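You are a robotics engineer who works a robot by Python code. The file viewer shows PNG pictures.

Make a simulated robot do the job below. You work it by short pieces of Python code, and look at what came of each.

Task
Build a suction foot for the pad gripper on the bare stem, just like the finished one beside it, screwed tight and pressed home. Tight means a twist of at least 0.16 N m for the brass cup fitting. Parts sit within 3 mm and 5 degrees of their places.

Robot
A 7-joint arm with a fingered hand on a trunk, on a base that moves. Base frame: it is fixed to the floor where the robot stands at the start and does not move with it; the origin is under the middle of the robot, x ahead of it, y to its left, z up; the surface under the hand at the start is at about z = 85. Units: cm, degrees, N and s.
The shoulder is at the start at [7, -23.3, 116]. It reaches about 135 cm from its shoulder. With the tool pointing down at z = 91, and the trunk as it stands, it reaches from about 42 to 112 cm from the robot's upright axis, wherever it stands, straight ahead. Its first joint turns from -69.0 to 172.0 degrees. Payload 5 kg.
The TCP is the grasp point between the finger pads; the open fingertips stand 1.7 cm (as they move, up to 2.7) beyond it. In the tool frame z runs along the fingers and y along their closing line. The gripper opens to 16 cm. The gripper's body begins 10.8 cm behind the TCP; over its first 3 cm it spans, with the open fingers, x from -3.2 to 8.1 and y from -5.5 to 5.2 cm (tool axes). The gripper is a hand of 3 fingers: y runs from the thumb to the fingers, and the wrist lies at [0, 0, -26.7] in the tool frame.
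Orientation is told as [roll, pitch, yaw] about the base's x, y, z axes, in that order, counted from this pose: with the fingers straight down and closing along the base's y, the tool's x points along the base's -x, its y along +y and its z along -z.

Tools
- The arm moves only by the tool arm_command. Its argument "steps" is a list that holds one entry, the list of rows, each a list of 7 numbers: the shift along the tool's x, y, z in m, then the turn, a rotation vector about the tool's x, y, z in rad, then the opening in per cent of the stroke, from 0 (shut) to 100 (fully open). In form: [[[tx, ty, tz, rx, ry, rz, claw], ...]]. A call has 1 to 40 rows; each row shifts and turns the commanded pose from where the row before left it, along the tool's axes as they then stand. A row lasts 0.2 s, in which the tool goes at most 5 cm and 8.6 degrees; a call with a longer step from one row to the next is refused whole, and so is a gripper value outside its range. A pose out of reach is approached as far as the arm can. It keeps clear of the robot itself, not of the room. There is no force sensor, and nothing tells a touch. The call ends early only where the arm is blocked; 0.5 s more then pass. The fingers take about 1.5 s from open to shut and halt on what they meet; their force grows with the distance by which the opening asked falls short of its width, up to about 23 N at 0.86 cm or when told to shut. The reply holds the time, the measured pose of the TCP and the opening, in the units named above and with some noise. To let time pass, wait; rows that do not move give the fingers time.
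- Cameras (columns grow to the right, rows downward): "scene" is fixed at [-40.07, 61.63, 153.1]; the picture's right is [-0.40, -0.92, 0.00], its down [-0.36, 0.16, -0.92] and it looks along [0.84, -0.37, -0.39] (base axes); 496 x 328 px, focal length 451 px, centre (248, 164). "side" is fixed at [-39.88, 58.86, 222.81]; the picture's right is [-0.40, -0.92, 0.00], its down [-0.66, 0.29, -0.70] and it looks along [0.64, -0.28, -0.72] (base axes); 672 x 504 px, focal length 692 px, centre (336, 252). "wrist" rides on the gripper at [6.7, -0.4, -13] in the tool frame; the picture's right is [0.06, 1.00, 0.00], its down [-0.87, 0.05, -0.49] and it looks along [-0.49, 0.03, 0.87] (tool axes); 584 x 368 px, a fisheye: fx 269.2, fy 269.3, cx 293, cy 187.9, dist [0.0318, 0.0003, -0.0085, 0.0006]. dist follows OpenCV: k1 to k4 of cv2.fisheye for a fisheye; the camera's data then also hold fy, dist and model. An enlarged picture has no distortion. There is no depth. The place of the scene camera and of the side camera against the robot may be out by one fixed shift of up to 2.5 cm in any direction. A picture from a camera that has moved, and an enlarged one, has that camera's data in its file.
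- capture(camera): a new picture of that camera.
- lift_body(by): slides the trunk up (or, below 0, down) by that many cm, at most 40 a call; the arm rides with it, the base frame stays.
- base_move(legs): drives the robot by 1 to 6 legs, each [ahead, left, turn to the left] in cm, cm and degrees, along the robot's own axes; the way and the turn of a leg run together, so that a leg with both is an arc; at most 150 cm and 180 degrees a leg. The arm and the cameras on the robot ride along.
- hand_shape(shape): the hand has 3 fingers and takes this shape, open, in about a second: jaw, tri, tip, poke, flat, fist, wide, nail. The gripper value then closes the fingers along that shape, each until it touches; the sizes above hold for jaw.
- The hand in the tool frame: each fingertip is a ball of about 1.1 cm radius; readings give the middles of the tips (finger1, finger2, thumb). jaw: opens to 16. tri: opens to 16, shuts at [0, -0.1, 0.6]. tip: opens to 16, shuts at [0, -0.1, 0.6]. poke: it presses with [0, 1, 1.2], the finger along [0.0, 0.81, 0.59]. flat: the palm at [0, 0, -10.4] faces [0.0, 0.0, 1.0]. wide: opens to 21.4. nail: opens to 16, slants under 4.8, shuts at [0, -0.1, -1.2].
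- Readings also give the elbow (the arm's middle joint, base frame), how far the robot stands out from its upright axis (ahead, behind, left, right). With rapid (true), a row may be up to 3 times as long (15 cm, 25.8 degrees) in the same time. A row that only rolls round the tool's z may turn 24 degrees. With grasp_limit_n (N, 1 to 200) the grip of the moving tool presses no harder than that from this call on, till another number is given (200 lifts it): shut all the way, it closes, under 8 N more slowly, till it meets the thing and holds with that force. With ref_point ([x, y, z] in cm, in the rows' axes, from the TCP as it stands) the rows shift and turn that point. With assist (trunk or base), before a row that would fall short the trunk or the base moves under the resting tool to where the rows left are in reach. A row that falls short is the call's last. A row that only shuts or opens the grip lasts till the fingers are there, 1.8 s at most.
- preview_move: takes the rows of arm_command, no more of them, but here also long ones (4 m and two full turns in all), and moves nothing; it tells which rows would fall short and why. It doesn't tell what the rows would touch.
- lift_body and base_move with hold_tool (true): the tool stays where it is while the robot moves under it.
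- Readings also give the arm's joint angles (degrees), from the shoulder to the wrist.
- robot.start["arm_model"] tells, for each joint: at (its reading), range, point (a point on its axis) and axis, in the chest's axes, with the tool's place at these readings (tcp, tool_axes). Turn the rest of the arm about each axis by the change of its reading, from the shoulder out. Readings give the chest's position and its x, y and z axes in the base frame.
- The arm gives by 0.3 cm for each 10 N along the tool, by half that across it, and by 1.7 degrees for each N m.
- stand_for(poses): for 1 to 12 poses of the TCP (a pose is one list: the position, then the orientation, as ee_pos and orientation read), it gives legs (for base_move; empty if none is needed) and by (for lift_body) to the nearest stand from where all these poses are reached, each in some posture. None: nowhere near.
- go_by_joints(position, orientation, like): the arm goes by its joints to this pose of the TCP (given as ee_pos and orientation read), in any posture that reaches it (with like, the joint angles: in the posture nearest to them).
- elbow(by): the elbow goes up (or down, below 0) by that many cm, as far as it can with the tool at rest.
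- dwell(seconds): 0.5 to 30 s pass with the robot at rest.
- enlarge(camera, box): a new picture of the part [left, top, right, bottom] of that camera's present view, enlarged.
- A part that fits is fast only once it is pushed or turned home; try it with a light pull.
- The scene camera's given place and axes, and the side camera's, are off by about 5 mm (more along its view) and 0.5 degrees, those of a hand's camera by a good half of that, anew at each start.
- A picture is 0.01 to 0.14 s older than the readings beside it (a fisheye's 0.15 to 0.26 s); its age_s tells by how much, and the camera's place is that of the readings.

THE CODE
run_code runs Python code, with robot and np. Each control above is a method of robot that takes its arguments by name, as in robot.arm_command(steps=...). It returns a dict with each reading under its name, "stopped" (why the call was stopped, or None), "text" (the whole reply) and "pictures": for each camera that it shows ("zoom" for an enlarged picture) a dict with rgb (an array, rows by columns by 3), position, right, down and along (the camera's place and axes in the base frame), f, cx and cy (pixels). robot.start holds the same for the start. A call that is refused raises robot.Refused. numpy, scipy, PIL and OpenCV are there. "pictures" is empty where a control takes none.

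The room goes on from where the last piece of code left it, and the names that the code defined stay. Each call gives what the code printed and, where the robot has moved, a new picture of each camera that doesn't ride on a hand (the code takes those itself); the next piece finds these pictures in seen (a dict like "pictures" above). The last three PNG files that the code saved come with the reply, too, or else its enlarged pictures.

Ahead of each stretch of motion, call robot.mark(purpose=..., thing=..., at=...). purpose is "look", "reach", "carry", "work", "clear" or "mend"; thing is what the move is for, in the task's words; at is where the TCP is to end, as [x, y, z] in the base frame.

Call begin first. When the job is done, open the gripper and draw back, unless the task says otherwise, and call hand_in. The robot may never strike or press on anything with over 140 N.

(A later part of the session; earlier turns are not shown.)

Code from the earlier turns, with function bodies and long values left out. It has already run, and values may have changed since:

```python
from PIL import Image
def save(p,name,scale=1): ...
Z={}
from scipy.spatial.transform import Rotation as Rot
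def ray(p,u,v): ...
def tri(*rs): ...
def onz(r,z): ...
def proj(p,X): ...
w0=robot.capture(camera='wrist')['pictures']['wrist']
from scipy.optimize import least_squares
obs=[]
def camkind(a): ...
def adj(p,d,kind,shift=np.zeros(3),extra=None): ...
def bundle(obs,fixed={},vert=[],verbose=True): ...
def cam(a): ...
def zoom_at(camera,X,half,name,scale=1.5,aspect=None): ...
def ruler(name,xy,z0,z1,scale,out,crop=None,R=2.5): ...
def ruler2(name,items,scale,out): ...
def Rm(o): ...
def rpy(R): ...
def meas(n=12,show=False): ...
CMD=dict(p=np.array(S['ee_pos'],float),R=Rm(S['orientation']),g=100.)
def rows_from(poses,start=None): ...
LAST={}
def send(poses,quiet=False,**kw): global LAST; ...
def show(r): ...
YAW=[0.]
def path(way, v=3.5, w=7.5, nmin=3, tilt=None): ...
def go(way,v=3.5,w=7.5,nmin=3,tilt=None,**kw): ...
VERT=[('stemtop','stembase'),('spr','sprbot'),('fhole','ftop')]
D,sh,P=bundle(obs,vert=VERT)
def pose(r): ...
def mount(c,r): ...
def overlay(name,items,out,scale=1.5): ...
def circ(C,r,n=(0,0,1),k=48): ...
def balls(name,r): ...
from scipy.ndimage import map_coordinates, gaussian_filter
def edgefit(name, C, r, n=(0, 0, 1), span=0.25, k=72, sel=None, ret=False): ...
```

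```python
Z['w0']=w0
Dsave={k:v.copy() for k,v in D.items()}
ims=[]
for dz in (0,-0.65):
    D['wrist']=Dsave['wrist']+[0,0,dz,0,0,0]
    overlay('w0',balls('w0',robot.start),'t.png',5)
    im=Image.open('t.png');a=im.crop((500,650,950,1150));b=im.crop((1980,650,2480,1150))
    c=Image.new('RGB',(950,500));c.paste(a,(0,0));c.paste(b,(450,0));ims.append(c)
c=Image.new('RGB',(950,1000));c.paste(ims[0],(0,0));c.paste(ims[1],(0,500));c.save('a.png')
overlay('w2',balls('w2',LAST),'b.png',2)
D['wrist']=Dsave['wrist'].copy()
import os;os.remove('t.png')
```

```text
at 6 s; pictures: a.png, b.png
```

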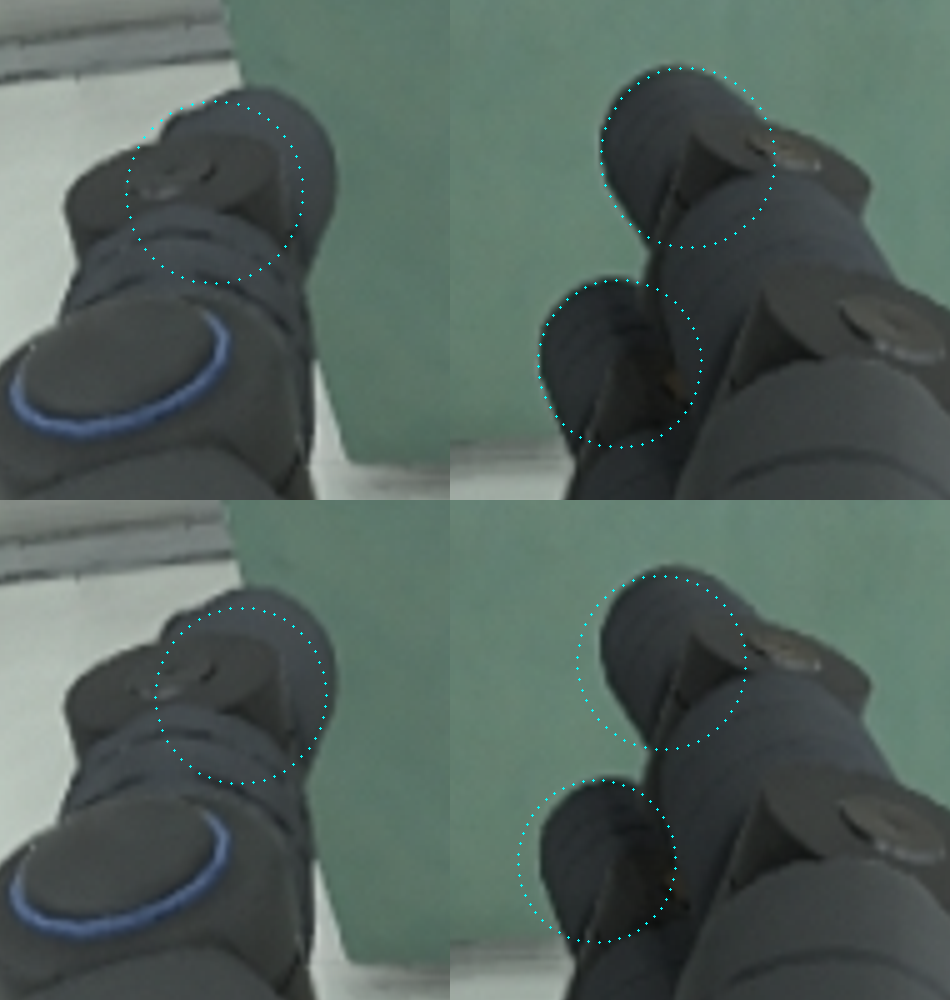

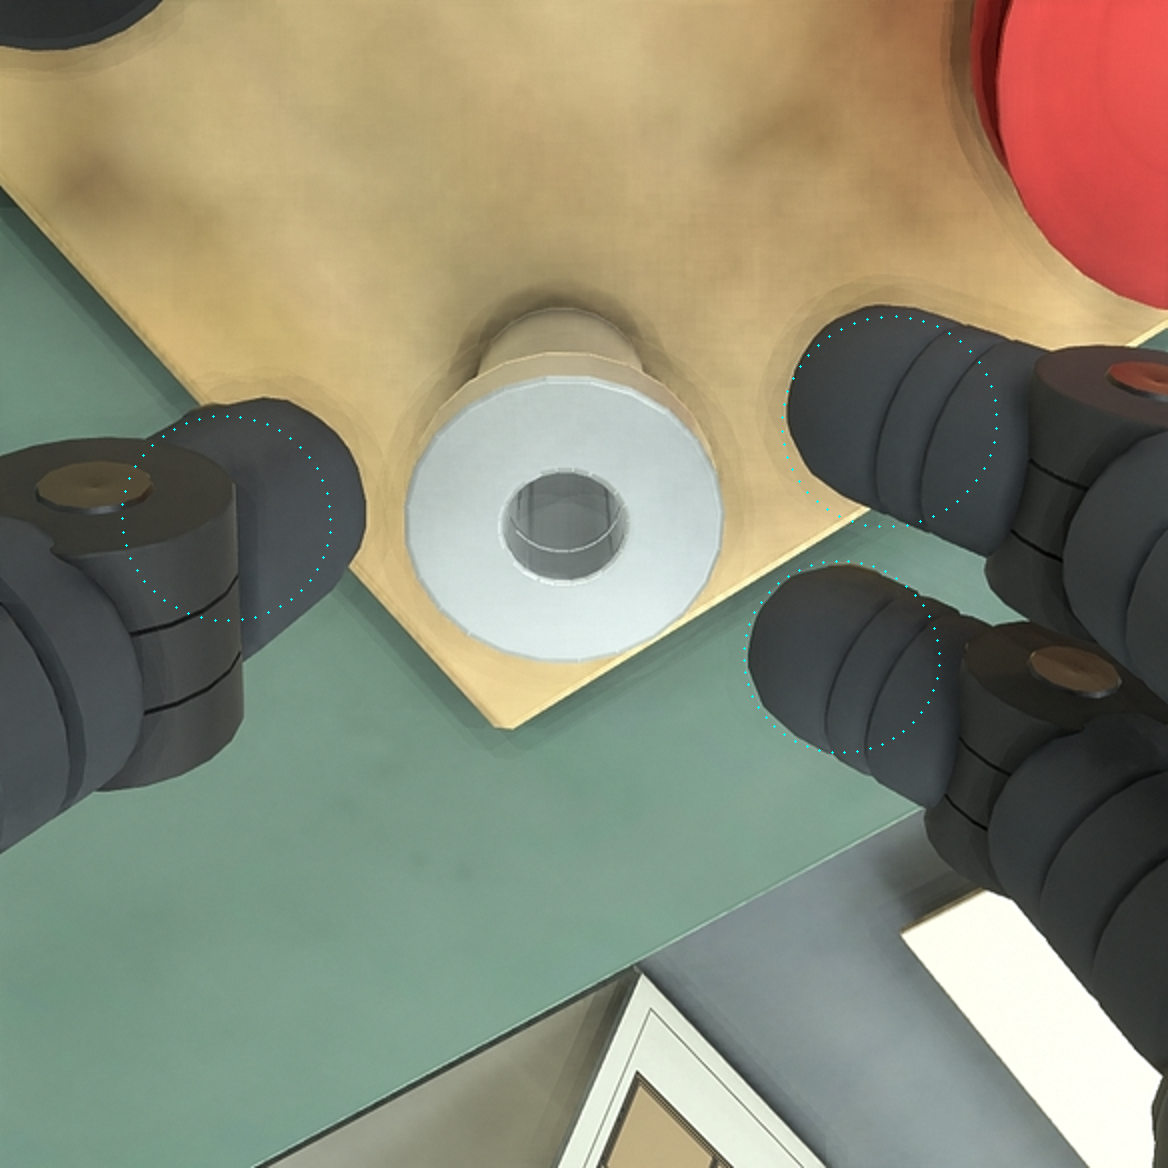

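```python
p1=CMD['p']+[0.1,-0.07,-0.22]
r=send([(p1,CMD['R'],27),(p1,CMD['R'],0)],grasp_limit_n=10)
zoom_at('scene',P['bush']+[0,0,-1],26,'c3',2)
Z['w3']=robot.enlarge(camera='wrist',box=[200,95,400,275])['pictures']['zoom']
overlay('w3',balls('w3',LAST)+[(circ(P['bush'],1.66),'red')],'b.png',2)
```

```text
t 8.0 pos [60.06, 24.02, 89.94] ori [-0.3, -0.3, 54.9] w 2.46 | cmd [60.16 23.86 89.88] [-0.  -0.2 55. ] 
 tips [[1.53, 2.09, 0.65], [-1.54, 2.14, 0.57], [-0.04, -2.3, 0.43]] q [125.6, -6.1, -116.8, 104.4, -51.9, 26.5, 56.3]
["joints allow a turn about the tool's z of: [120.0, -130.0]"]
at 8 s; pictures: scene, side, c3.png, b.png
```

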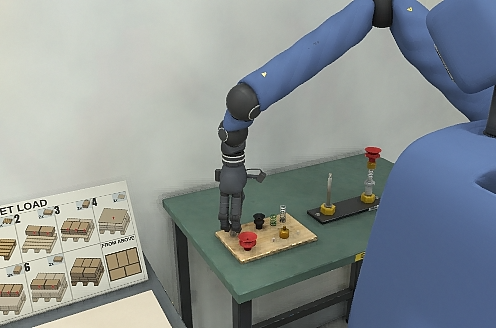

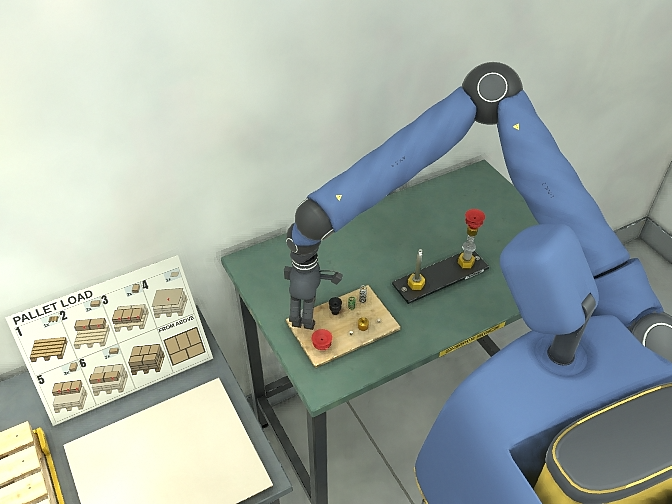

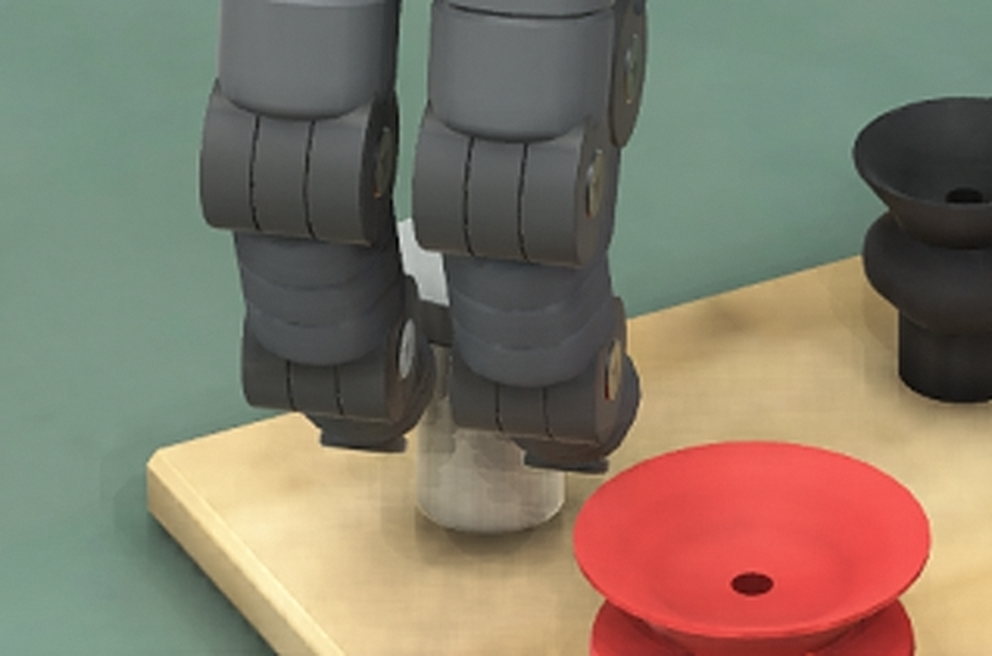

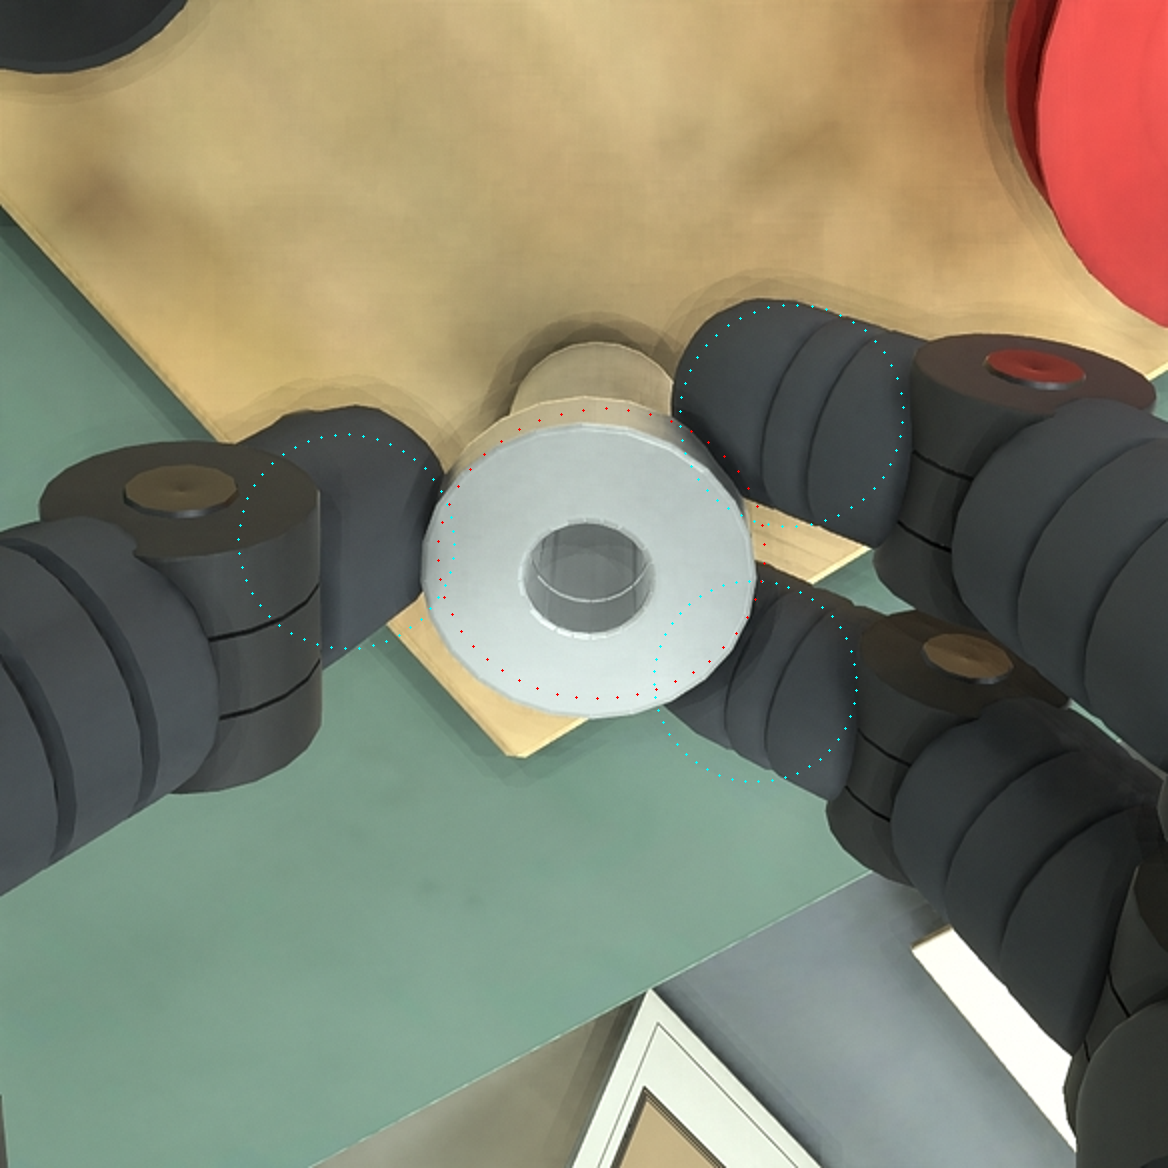

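```python
G3=LAST
robot.mark(purpose='carry',thing='guide bushing',at=[60.6,-6.9,92.6])
x,y,_=CMD['p']
r=go([([x,y,93],55,0),([60.3,19,100.5],55,0),([60.55,3,105.3],55,0),([60.7,-6.95,104.6],55,0)],v=3.0)
p,R=pose(r)
zoom_at('scene',p+[0,0,-4],26,'c4',2)
zoom_at('side',p+[0,0,-4],36,'s4',1.5)
Z['w4']=robot.enlarge(camera='wrist',box=[215,60,385,230])['pictures']['zoom']
overlay('w4',[(circ(P['stemtop'],.4),'red'),(circ(P['stembase'],.6),'red')],'b.png',2)
```

```text
t 11.4 pos [60.65, -6.86, 104.73] ori [-0.1, -0.2, 54.9] w 1.85 | cmd [ 60.7   -6.95 104.6 ] [-0.  -0.2 55. ] 
 tips [[1.45, 1.69, 0.49], [-1.48, 1.81, 0.6], [0.03, -2.0, 0.39]] q [141.7, 24.5, -123.2, 122.1, -58.1, 34.3, 38.6]
["joints allow a turn about the tool's z of: [130.0, -210.0]"]
at 11 s; pictures: scene, side, c4.png, s4.png, b.png
```

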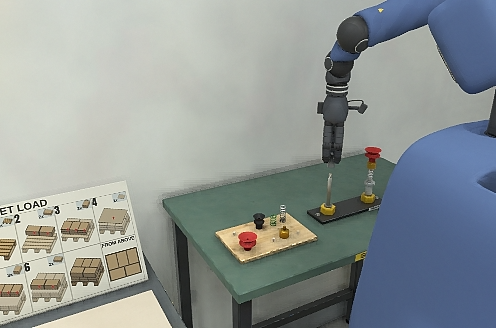

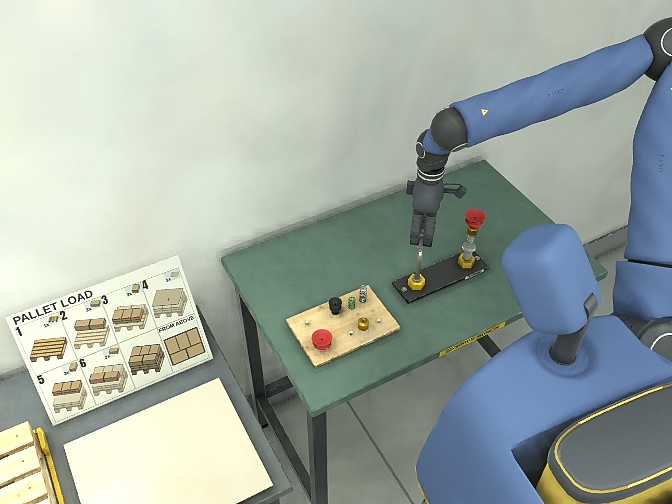

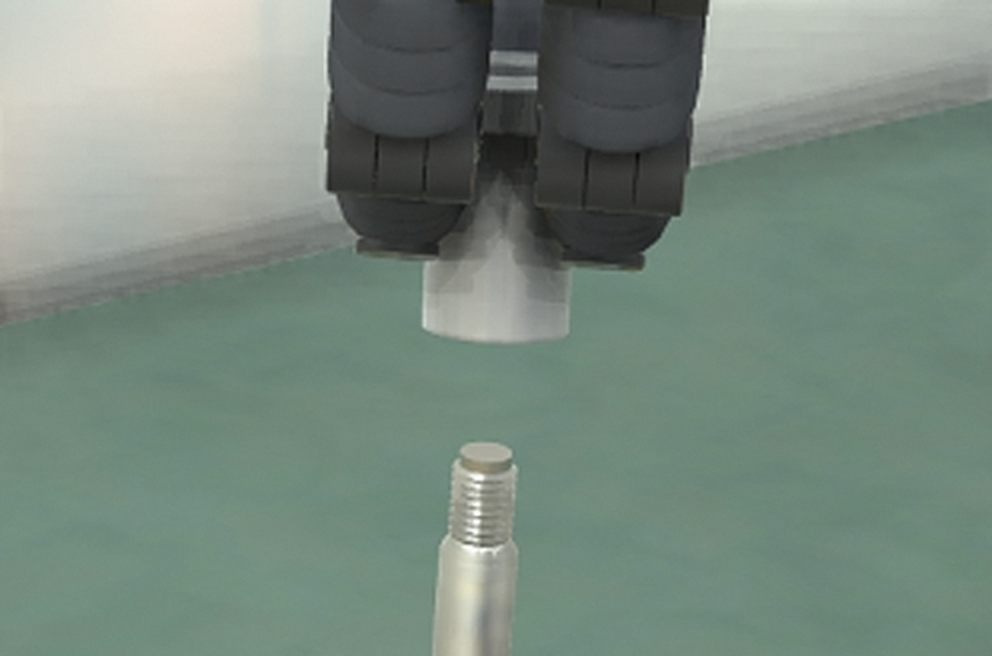

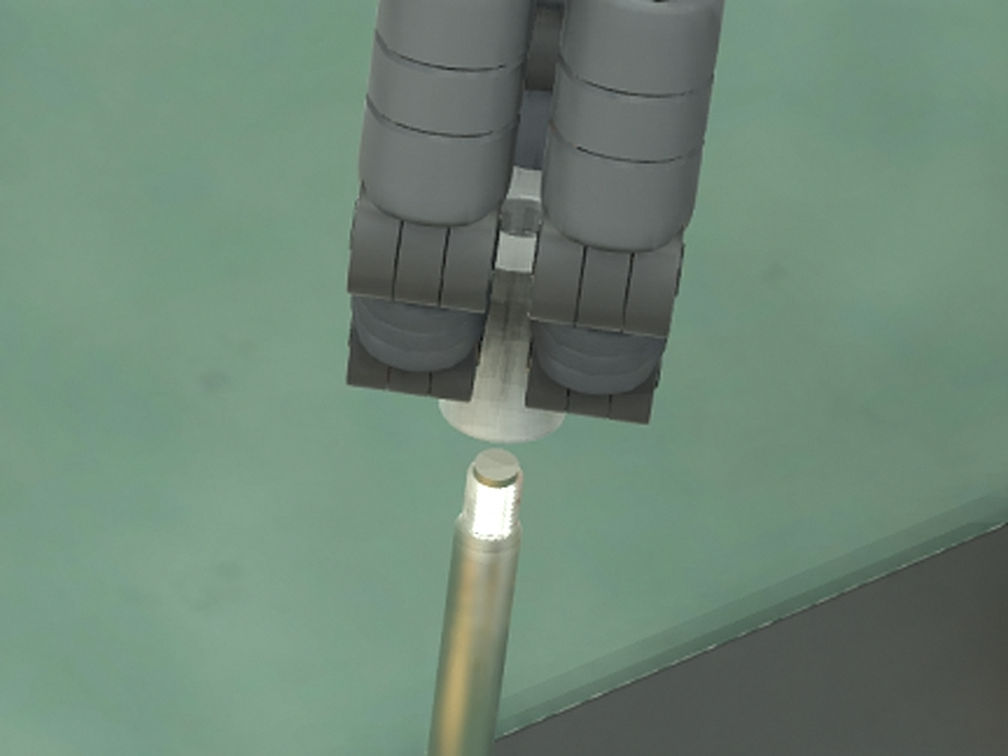

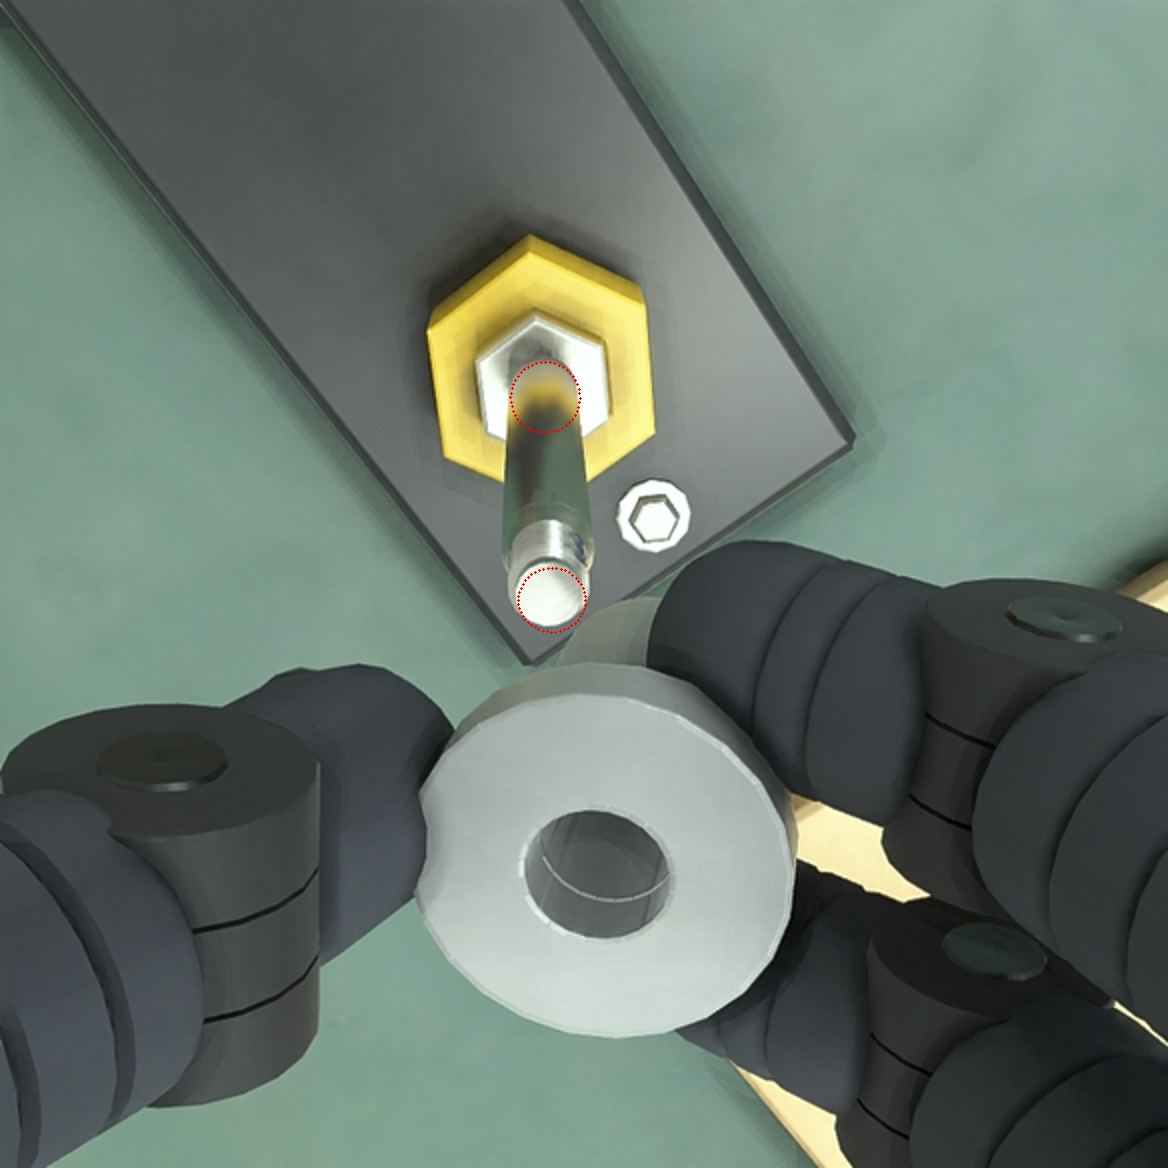

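```python
obs=[o for o in obs if o[0] not in('stembase',)]
obs+= [('stemtop','w4',550/2,594/2),('stemtop','c4',486/2,453/2),('stemtop','s4',496/1.5,465/1.5),
 ('stembase','w4',543/2,383/2),('stembase','w_s',369/1.5,510/1.5),('stembase','c_s2',485/2,538/2),('stembase','s_p',191,363),
 ('screw','w4',656/2,520/2),('screw','w_s',499/1.5,497/1.5),('screw','s_p',135,410),
 ('cap1','w1t',812/1.5,261/1.5),('cap1','c1',847/3,522/3),('cap1','s1',742/2,687/2),
 ('cap1b','w1',932/2,377/2),('cap1b','c1',830/3,256/3),('cap1b','s1',728/2,564/2),
 ('cap3','w3',1034/2,366/2),('cap3','c3',614/2,370/2),
 ('bush','w2',563.5/2,525/2)]
D,sh,P=bundle(obs,vert=VERT)
def axis(a): 
    v=np.array([np.tan(np.radians(a[0])),np.tan(np.radians(a[1])),1.]);return v/np.linalg.norm(v)
def fitpart(data,x0,prior=None,verbose=True):
    # x = top centre, lean of the up axis toward +x,+y ; data: (pic,scale,kind,depth below top,radius,[pixels])
    def res(x):
        n=axis(x[3:]);out=[]
        for nm,sc,kind,h,rad,px in data:
            c=cam(nm);C=x[:3]-n*h
            for u,v in px:
                o,d=ray(c,u/sc,v/sc)
                if kind=='pt': out+=list(np.cross(C-o,d)*1.5)
                elif kind=='circ':
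                    X=circ(C,rad,n,360);e=np.linalg.norm(np.cross(X-o,d),axis=1);i=np.argmin(e)
                    t=X[(i+1)%360]-X[i-1];m=np.cross(t,d);m/=np.linalg.norm(m)
                    if m@(X[i]-C)<0:m=-m
                    out.append((o-X[i])@m)
                elif kind=='side':
                    m=np.cross(n,d);m/=np.linalg.norm(m);out.append(abs((C-o)@m)-rad)
        if prior is not None: out+=list((x-prior[0])/prior[1]*0.03)
        return np.array(out)
    s=least_squares(res,x0,diff_step=1e-4,x_scale=[1,1,1,10,10],loss='soft_l1',f_scale=0.05)
    if verbose: print('fit',s.x,'rms',np.sqrt(np.mean(s.fun**2)).round(3),s.fun.round(2))
    return s.x
dat=[('w4',2,'circ',0,1.7,[(610,694),(700,718),(760,770),(790,840),(792,900),(765,970),(700,1020),(610,1037),(520,1015),(450,960),(470,740),(530,705)]),
('w4',2,'pt',0,0,[(597,874)]),('w4',2,'circ',4,1.1,[(660,597),(620,601),(585,618)]),('w4',2,'circ',.7,1.7,[(600,662),(540,672),(660,668)]),
('c4',2,'circ',4,1.1,[(450,338),(497,343),(545,340)]),('c4',2,'side',4,1.1,[(423,320),(568,328),(423,268),(570,275)]),
('s4',1.5,'circ',4,1.1,[(440,405),(465,432),(500,442),(540,436),(562,422)]),('s4',1.5,'pt',0,0,[(518,217)])]
xb=fitpart(dat,np.array([60.6,-6.9,105,5,-5.]))
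p,R=pose(LAST);n=axis(xb[3:]);print('top in tool',R.T@(xb[:3]-p),'axis',R.T@n,'bottom',xb[:3]-4*n)
mod=lambda x,L:[(circ(x[:3]-axis(x[3:])*h,rr,axis(x[3:])),'red') for h,rr in L]
BU=[(0,1.7),(0,.64),(.7,1.7),(4,1.1)]
overlay('w4',mod(xb,BU)+balls('w4',LAST),'b.png',2);overlay('c4',mod(xb,BU)+balls('c4',LAST),'a.png',2)
```

```text
cost 18.081090573582593 D {'wrist': array([-0.435, -0.077, -0.06 , -0.172,  0.101,  0.038]), 'scene': array([-0.028,  0.274, -0.407,  0.409, -0.414,  0.048]), 'side': array([-0.093, -0.121, -0.126, -0.154,  0.131,  0.071])} sh [-1.219  1.726 -0.632] sd wrist [0.078 0.173 0.263 0.147 0.078 0.088]
bcorner [65.749  4.666 85.494] [0.073 0.078 0.308]
blk [60.8   16.18  88.636] [0.067 0.076 0.303]
brass [53.785 11.711 88.732] [0.068 0.082 0.302]
bush [60.096 24.183 89.596] [0.071 0.081 0.305]
cap1 [53.988 25.384 97.304] [0.086 0.09  0.301]
cap1b [ 53.224  25.813 101.392] [0.096 0.097 0.3  ]
cap3 [55.552 24.149 90.29 ] [0.085 0.09  0.304]
fhole [ 62.166 -22.972 102.308] [0.076 0.064 0.324]
fscrew [ 62.474 -26.656  86.062] [0.083 0.068 0.334]
ftop [ 62.169 -22.983 103.03 ] [0.086 0.072 0.325]
green [60.62  11.657 88.655] [0.065 0.074 0.301]
peg1 [52.773 15.448 86.368] [0.07  0.085 0.303]
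peg2 [53.508  7.474 86.381] [0.068 0.081 0.302]
redhole [52.074 23.499 88.586] [0.071 0.082 0.304]
redtop [52.071 23.475 89.29 ] [0.158 0.107 0.332]
screw [60.431 -3.247 86.045] [0.063 0.074 0.31 ]
spr [61.495  8.175 90.375] [0.07  0.076 0.303]
sprbot [61.489  8.173 85.558] [0.082 0.08  0.309]
stembase [60.751 -6.984 88.244] [0.061 0.071 0.308]
stemtop [60.758 -6.963 98.499] [0.062 0.072 0.304]
big [(('stembase', 'w4'), np.float64(1.9)), (('bcorner', 'w_b'), np.float64(1.5)), (('bcorner', 's_b'), np.float64(1.5)), (('green', 'w_b'), np.float64(1.2)), (('stemtop', 'w4'), np.float64(1.1)), (('green', 's_b'), np.float64(1.1))]
fit [ 60.549  -6.587 105.088  10.848  -4.441] rms 0.042 [ 0.01  0.05  0.03 -0.02 -0.04 -0.02  0.    0.03  0.04  0.03 -0.07 -0.03 -0.02 -0.02 -0.01 -0.12 -0.09 -0.03 -0.02 -0.03 -0.    0.06  0.07  0.06
 -0.03  0.01 -0.01  0.02 -0.04 -0.05 -0.01 -0.02  0.02 -0.03  0.05 -0.05]
top in tool [-0.166  0.239 -0.358] axis [-0.049 -0.199 -0.979] bottom [ 59.798  -6.283 101.171]
at 11 s; pictures: b.png, a.png
```

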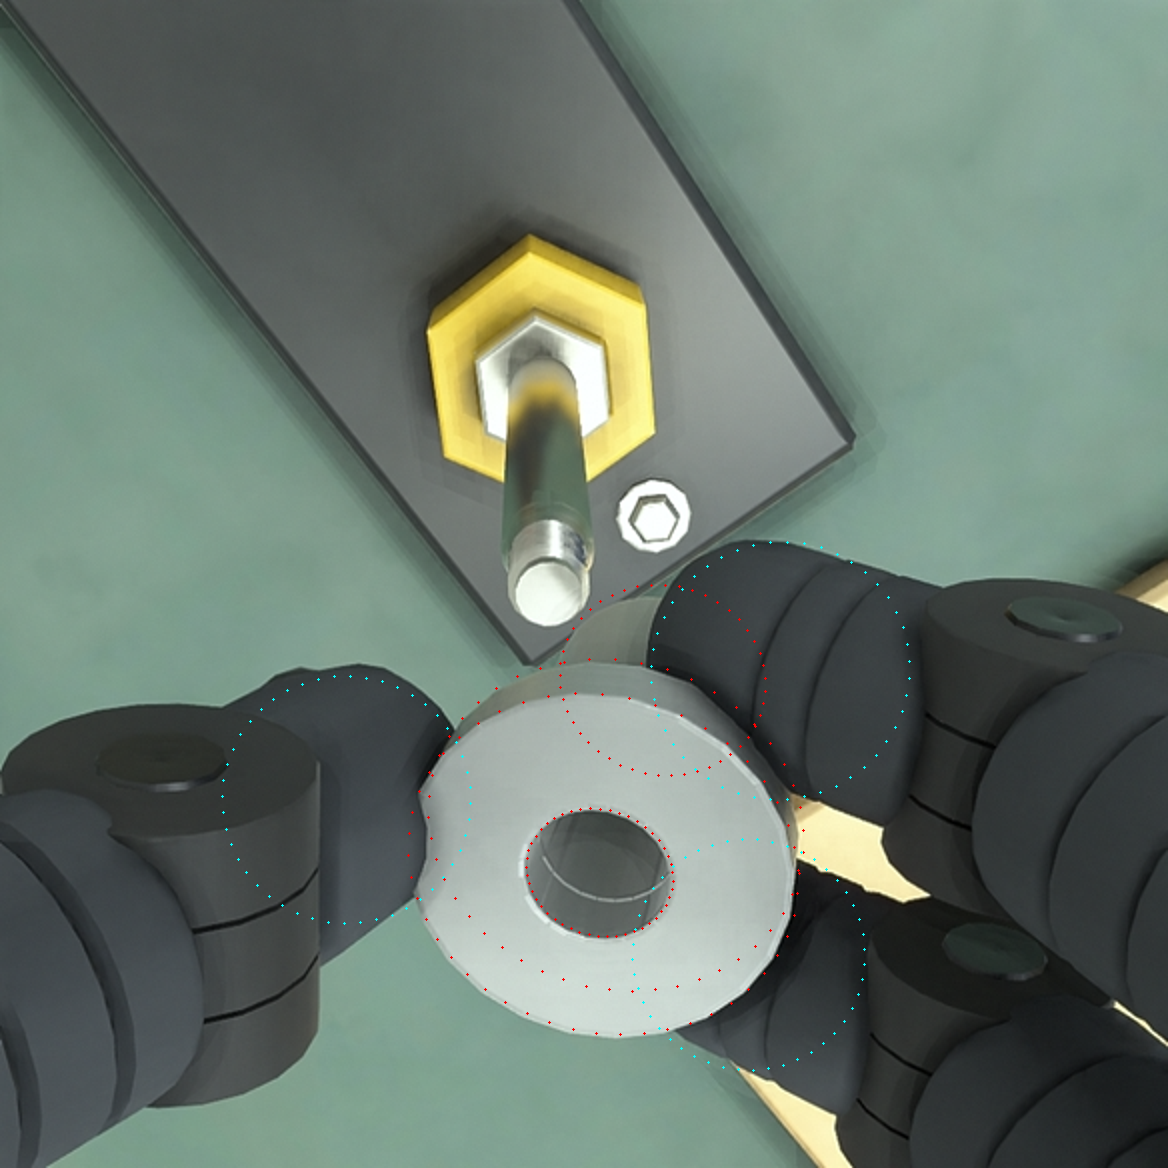

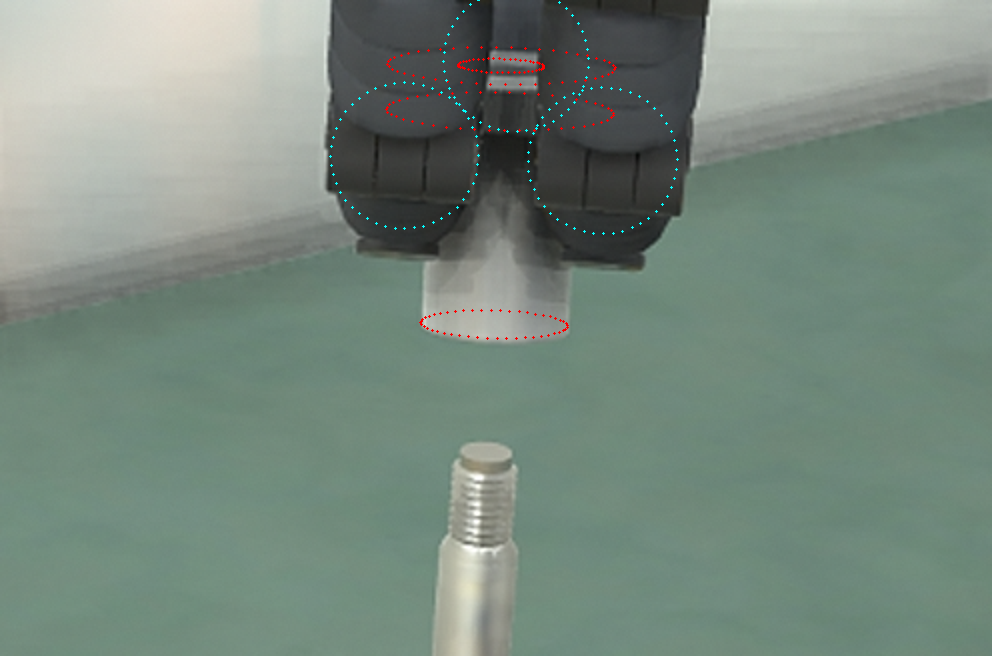

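```python
ZP={'bush':(90.0,0.08)}
def bundle(obs,vert=[],verbose=True,rig=[]):
    names=sorted({o[0] for o in obs})
    names=[n for n in names if len({tuple(np.round(Z[o[1]]['position'],0)) for o in obs if o[0]==n})>=2]
    ob=[o for o in obs if o[0] in names]
    key=lambda a:tuple(np.round(Z[a]['position'],2))
    ws=sorted({key(o[1]) for o in ob if o[1][0]=='w'})
    X0=[tri(*[ray(Z[a],u,w) for k,a,u,w in ob if k==n])[0] for n in names]
    N=21+3*len(names)
    x0=np.concatenate([np.zeros(21),np.ravel(X0),np.zeros(6*len(ws))])
    def un(x):
        return {'wrist':x[:6],'scene':x[6:12],'side':x[12:18]},x[18:21],dict(zip(names,x[21:N].reshape(-1,3))),dict(zip(ws,x[N:].reshape(-1,6)))
    pics={o[1] for o in ob}
    def res(x):
        D,sh,P,E=un(x);r=[]
        C={a:adj(Z[a],D[camkind(a)],camkind(a),sh,E.get(key(a))) for a in pics}
        for k,a,u,w in ob:
            o,d=ray(C[a],u,w)
            r+=list(np.cross(P[k]-o,d)/(0.03 if a[0]=='w' else 0.04))
        r+=list(D['wrist']/[.3,.3,.45,.3,.3,.3])+list(D['scene']/[.5,.5,.8,.5,.5,.5])+list(D['side']/[.5,.5,.8,.5,.5,.5])+list(sh/1.5)
        for e in E.values(): r+=list(e/[.03,.03,.03,.07,.07,.07])
        for a,b in vert: r+=list((P[a]-P[b])[:2]/0.03)
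        for k,(z,s) in ZP.items(): r.append((P[k][2]-z)/s)
        return np.array(r)
    s=least_squares(res,x0)
    D,sh,P,E=un(s.x);global EX;EX=E
    cov=np.linalg.inv(s.jac.T@s.jac);sd=np.sqrt(np.diag(cov))
    if verbose:
        print('cost',s.cost,'D',D,'sh',sh,'sd wrist',sd[:6])
        for i,n in enumerate(names):
            if n in('bush','brass','spr','sprbot','redhole','stemtop','stembase','fhole','ftop'):print(n,P[n],sd[21+3*i:24+3*i])
        print('pose noise',np.array(list(E.values())))
    return D,sh,P
def cam(a): return adj(Z[a],D[camkind(a)],camkind(a),sh,EX.get(tuple(np.round(Z[a]['position'],2))))
D,sh,P=bundle(obs,vert=VERT)
xb=fitpart(dat,xb+[0,0,.4,0,0])
p,R=pose(LAST);n=axis(xb[3:]);bot=xb[:3]-4*n;print('top in tool',R.T@(xb[:3]-p),'axis',R.T@n,'bottom',bot)
def align(bot,n,target,frac=1.0):
    ax=np.cross(n,[0,0,1.]);ang=np.arcsin(np.linalg.norm(ax));Q=Rot.from_rotvec(ax/np.linalg.norm(ax)*ang*frac).as_matrix()
    p,R=pose(LAST)
    return CMD['p']+(np.array(target)+Q@(p-bot)-p),Q@CMD['R']
def line(p2,R2,g,n,ease=True):
    k=np.arange(n)+.5;sp=np.minimum(1,np.minimum(k,n-k)/2.) if ease else np.ones(n);u=np.cumsum(sp)/sp.sum()
    rv=Rot.from_matrix(R2@CMD['R'].T).as_rotvec()
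    return [(CMD['p']+(np.array(p2)-CMD['p'])*t,Rot.from_rotvec(rv*t).as_matrix()@CMD['R'],CMD['g']+(g-CMD['g'])*t) for t in u]
p2,R2=align(bot,n,P['stemtop']+[0,0,0.9]);print(p2,rpy(R2))
r=send(line(p2,R2,0,6));YAW[0]=rpy(CMD['R'])[2]
p,R=pose(r)
zoom_at('scene',p+[0,0,-3.5],26,'c5',2)
zoom_at('side',p+[0,0,-3],36,'s5',1.5)
Z['w5']=robot.enlarge(camera='wrist',box=[215,60,385,230])['pictures']['zoom']
xb=np.array([*(P['stemtop']+[0,0,4.9]),0,0])
overlay('w5',[(circ(P['stemtop'],.4),'lime'),(circ(P['stembase'],.6),'lime')]+mod(xb,BU),'b.png',2)
```

```text
cost 26.085309614235996 D {'wrist': array([-0.367,  0.017, -0.385, -0.236,  0.095, -0.016]), 'scene': array([-0.025,  0.267, -0.386,  0.535, -0.454,  0.062]), 'side': array([-0.079, -0.112, -0.151, -0.085,  0.093,  0.058])} sh [-1.304  1.594 -0.597] sd wrist [0.103 0.118 0.112 0.135 0.097 0.115]
brass [53.708 11.692 89.124] [0.096 0.105 0.093]
bush [60.004 24.141 89.99 ] [0.107 0.113 0.078]
fhole [ 62.08  -22.93  102.695] [0.102 0.096 0.157]
ftop [ 62.08  -22.938 103.417] [0.105 0.098 0.158]
redhole [52.001 23.454 88.968] [0.102 0.111 0.09 ]
spr [61.406  8.162 90.773] [0.101 0.104 0.096]
sprbot [61.403  8.162 85.97 ] [0.104 0.105 0.105]
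stembase [60.671 -6.966 88.655] [0.094 0.099 0.117]
stemtop [60.674 -6.951 98.884] [0.093 0.099 0.116]
pose noise [[ 0.009  0.004  0.004  0.007 -0.013 -0.004]
 [-0.004 -0.012 -0.007 -0.012 -0.016  0.026]
 [-0.003 -0.005 -0.002 -0.007  0.003  0.002]
 [ 0.002  0.013 -0.003  0.067 -0.009  0.01 ]
 [-0.003 -0.001  0.009  0.001  0.052 -0.031]]
fit [ 60.458  -6.589 105.452  10.628  -4.495] rms 0.041 [ 0.01  0.05  0.03 -0.02 -0.04 -0.02 -0.    0.02  0.03  0.02 -0.07 -0.03 -0.02 -0.02 -0.01 -0.12 -0.09 -0.03 -0.02 -0.03 -0.    0.05  0.06  0.05
 -0.03  0.01 -0.01  0.01 -0.04 -0.05 -0.02 -0.02  0.02 -0.02  0.04 -0.04]
top in tool [-0.114  0.312 -0.722] axis [-0.046 -0.196 -0.979] bottom [ 59.723  -6.281 101.532]
[ 61.043  -7.366 103.002] [-11.246  -2.625  55.278]
t 13.1 pos [60.97, -7.22, 103.1] ori [-11.1, -2.3, 55.2] w 1.85 | cmd [ 61.043  -7.366 103.002] [-11.25  -2.62  55.28] 
 tips [[1.45, 1.69, 0.49], [-1.48, 1.81, 0.6], [0.03, -2.0, 0.39]] q [143.1, 21.5, -123.7, 127.4, -59.0, 22.8, 43.9]
["joints allow a turn about the tool's z of: [130.0, -220.0]"]
at 13 s; pictures: scene, side, c5.png, s5.png, b.png
```

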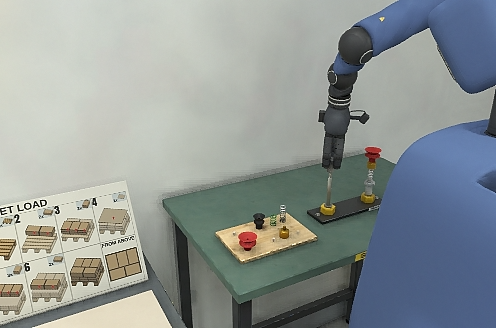

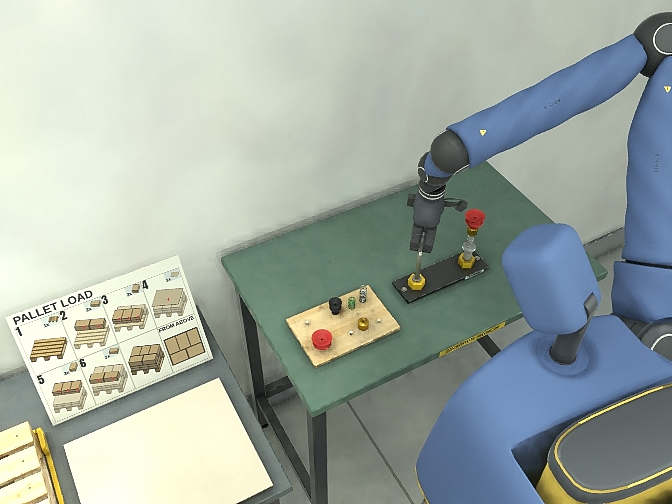

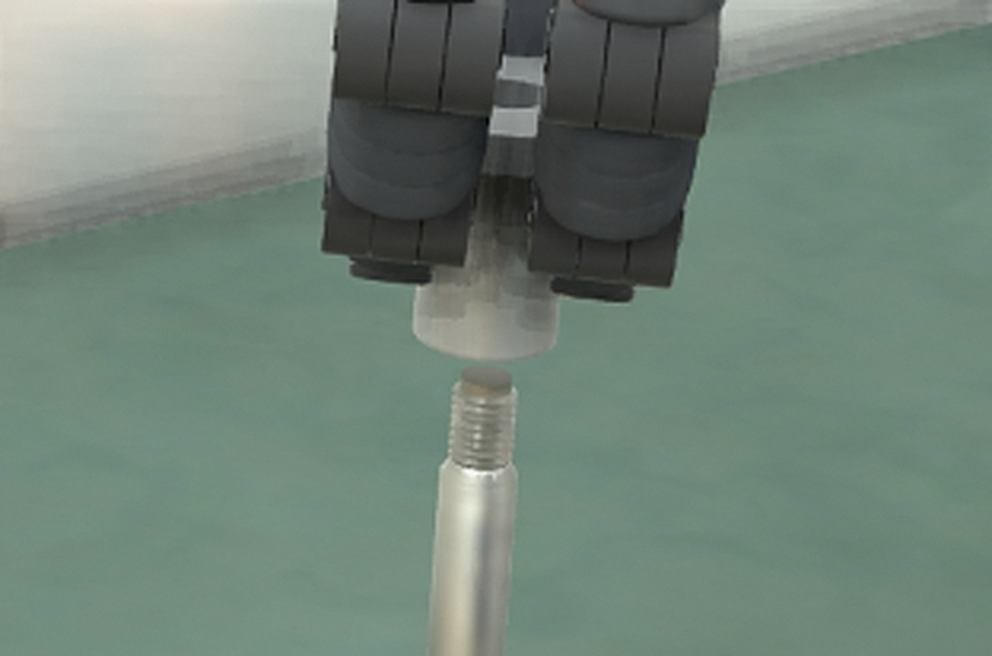

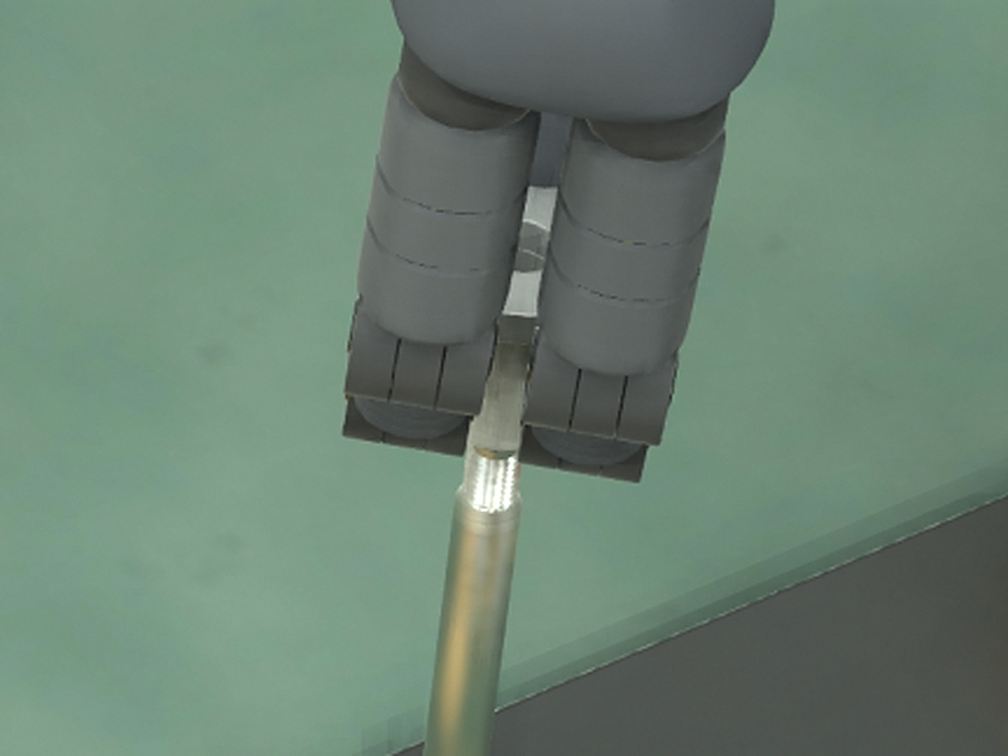

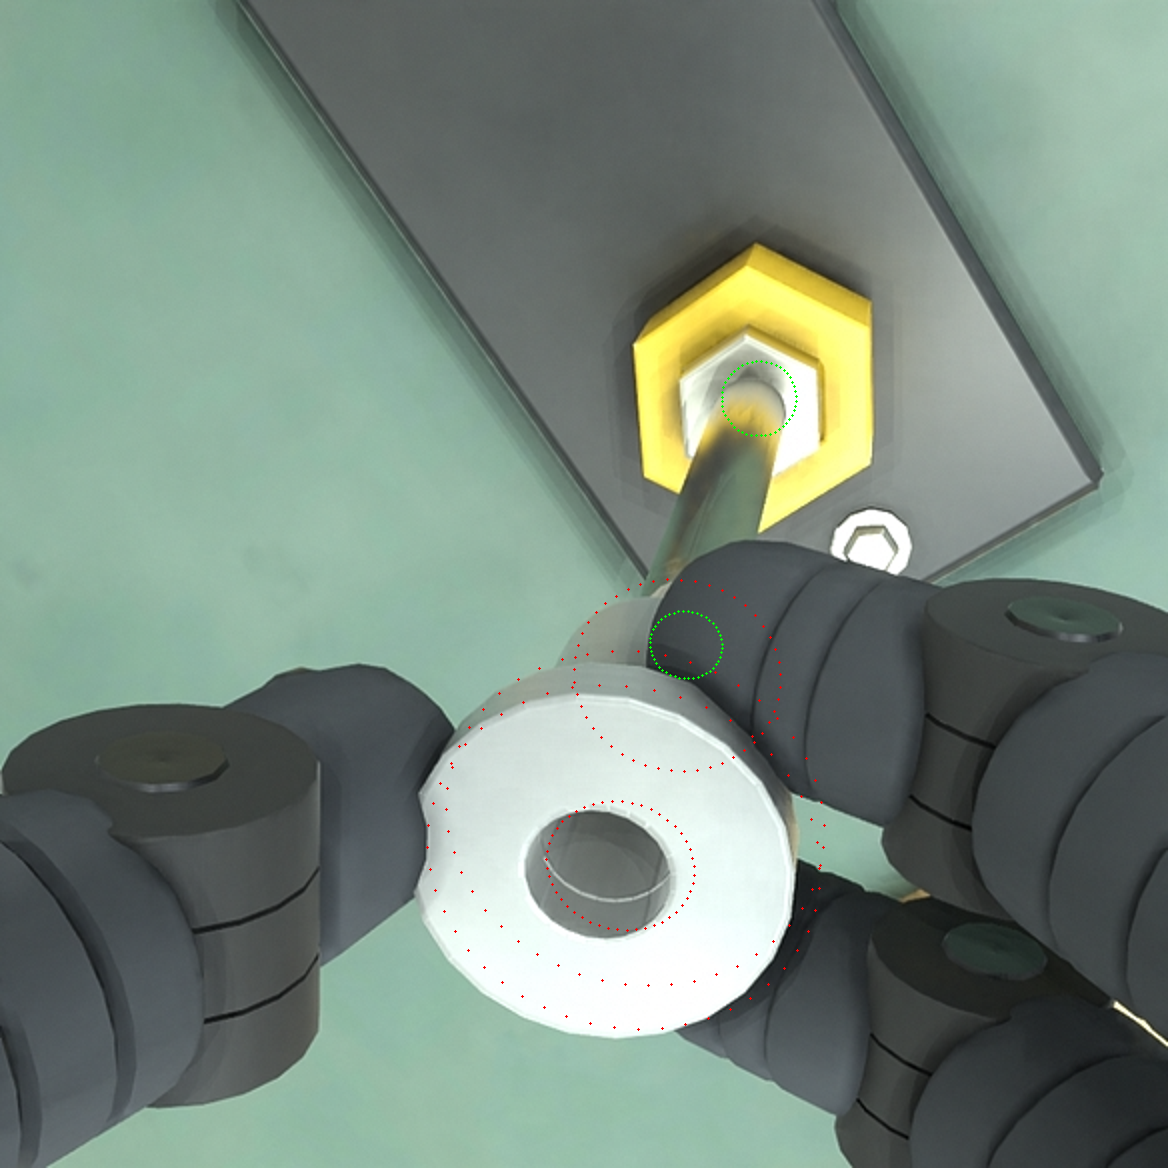

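```python
obs+=[('stembase','w5',751.5/2,408/2),('screw','w5',870/2,551/2)]
D,sh,P=bundle(obs,vert=VERT)
dat5=[('w5',)+d[1:] for d in dat[:4]]+[('c5',2,'circ',4,1.1,[(440,351),(485,360),(530,356)]),('c5',2,'side',4,1.1,[(413,325),(556,338),(416,288),(559,305)]),('c5',2,'pt',0,0,[(514,94)]),('s5',1.5,'pt',0,0,[(527,247)])]
xb=fitpart(dat5,xb)
p,R=pose(LAST);n=axis(xb[3:]);bot=xb[:3]-4*n;print('top in tool',R.T@(xb[:3]-p),'axis',R.T@n,'bottom',bot,'off',bot-P['stemtop'])
overlay('w5',[(circ(P['stemtop'],.4),'lime'),(circ(P['stembase'],.6),'lime')]+mod(xb,BU),'b.png',2)
overlay('c5',[(circ(P['stemtop'],.4),'lime')]+mod(xb,BU),'a.png',2)
```

```text
cost 31.02235735455722 D {'wrist': array([-0.252,  0.048, -0.415, -0.249,  0.164, -0.159]), 'scene': array([-0.014,  0.242, -0.349,  0.589, -0.573,  0.004]), 'side': array([-0.068, -0.064, -0.164, -0.028,  0.001, -0.05 ])} sh [-1.51   1.473 -0.712] sd wrist [0.09  0.11  0.111 0.133 0.093 0.105]
brass [53.642 11.768 89.164] [0.085 0.1   0.092]
bush [59.903 24.228 90.025] [0.091 0.105 0.077]
fhole [ 62.096 -22.817 102.74 ] [0.092 0.085 0.155]
ftop [ 62.096 -22.825 103.462] [0.096 0.088 0.155]
redhole [51.903 23.52  89.006] [0.089 0.105 0.088]
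spr [61.346  8.259 90.818] [0.087 0.098 0.094]
sprbot [61.343  8.258 86.021] [0.091 0.099 0.104]
stembase [60.645 -6.863 88.708] [0.082 0.091 0.115]
stemtop [60.645 -6.848 98.926] [0.081 0.092 0.113]
pose noise [[-0.033 -0.01  -0.008 -0.034  0.097  0.025]
 [ 0.009  0.005  0.004  0.008 -0.014 -0.004]
 [-0.004 -0.01  -0.008 -0.008 -0.017  0.025]
 [-0.002 -0.004 -0.002 -0.005  0.003  0.002]
 [ 0.033  0.02   0.003  0.085 -0.088 -0.011]
 [-0.003 -0.001  0.007 -0.008  0.042 -0.037]]
fit [ 60.719  -6.879 103.699  -0.521  -0.836] rms 0.061 [-0.02  0.02  0.01 -0.03 -0.04 -0.    0.01  0.03  0.05  0.04 -0.07 -0.05  0.   -0.05 -0.02 -0.05 -0.02  0.02 -0.03 -0.03 -0.01  0.04  0.04  0.02
 -0.02  0.01 -0.02  0.   -0.    0.12 -0.19 -0.1   0.12 -0.15]
top in tool [-0.161  0.279 -0.659] axis [-0.023 -0.193 -0.981] bottom [60.755 -6.82  99.7  ] off [0.11  0.028 0.774]
at 13 s; pictures: b.png, a.png
```

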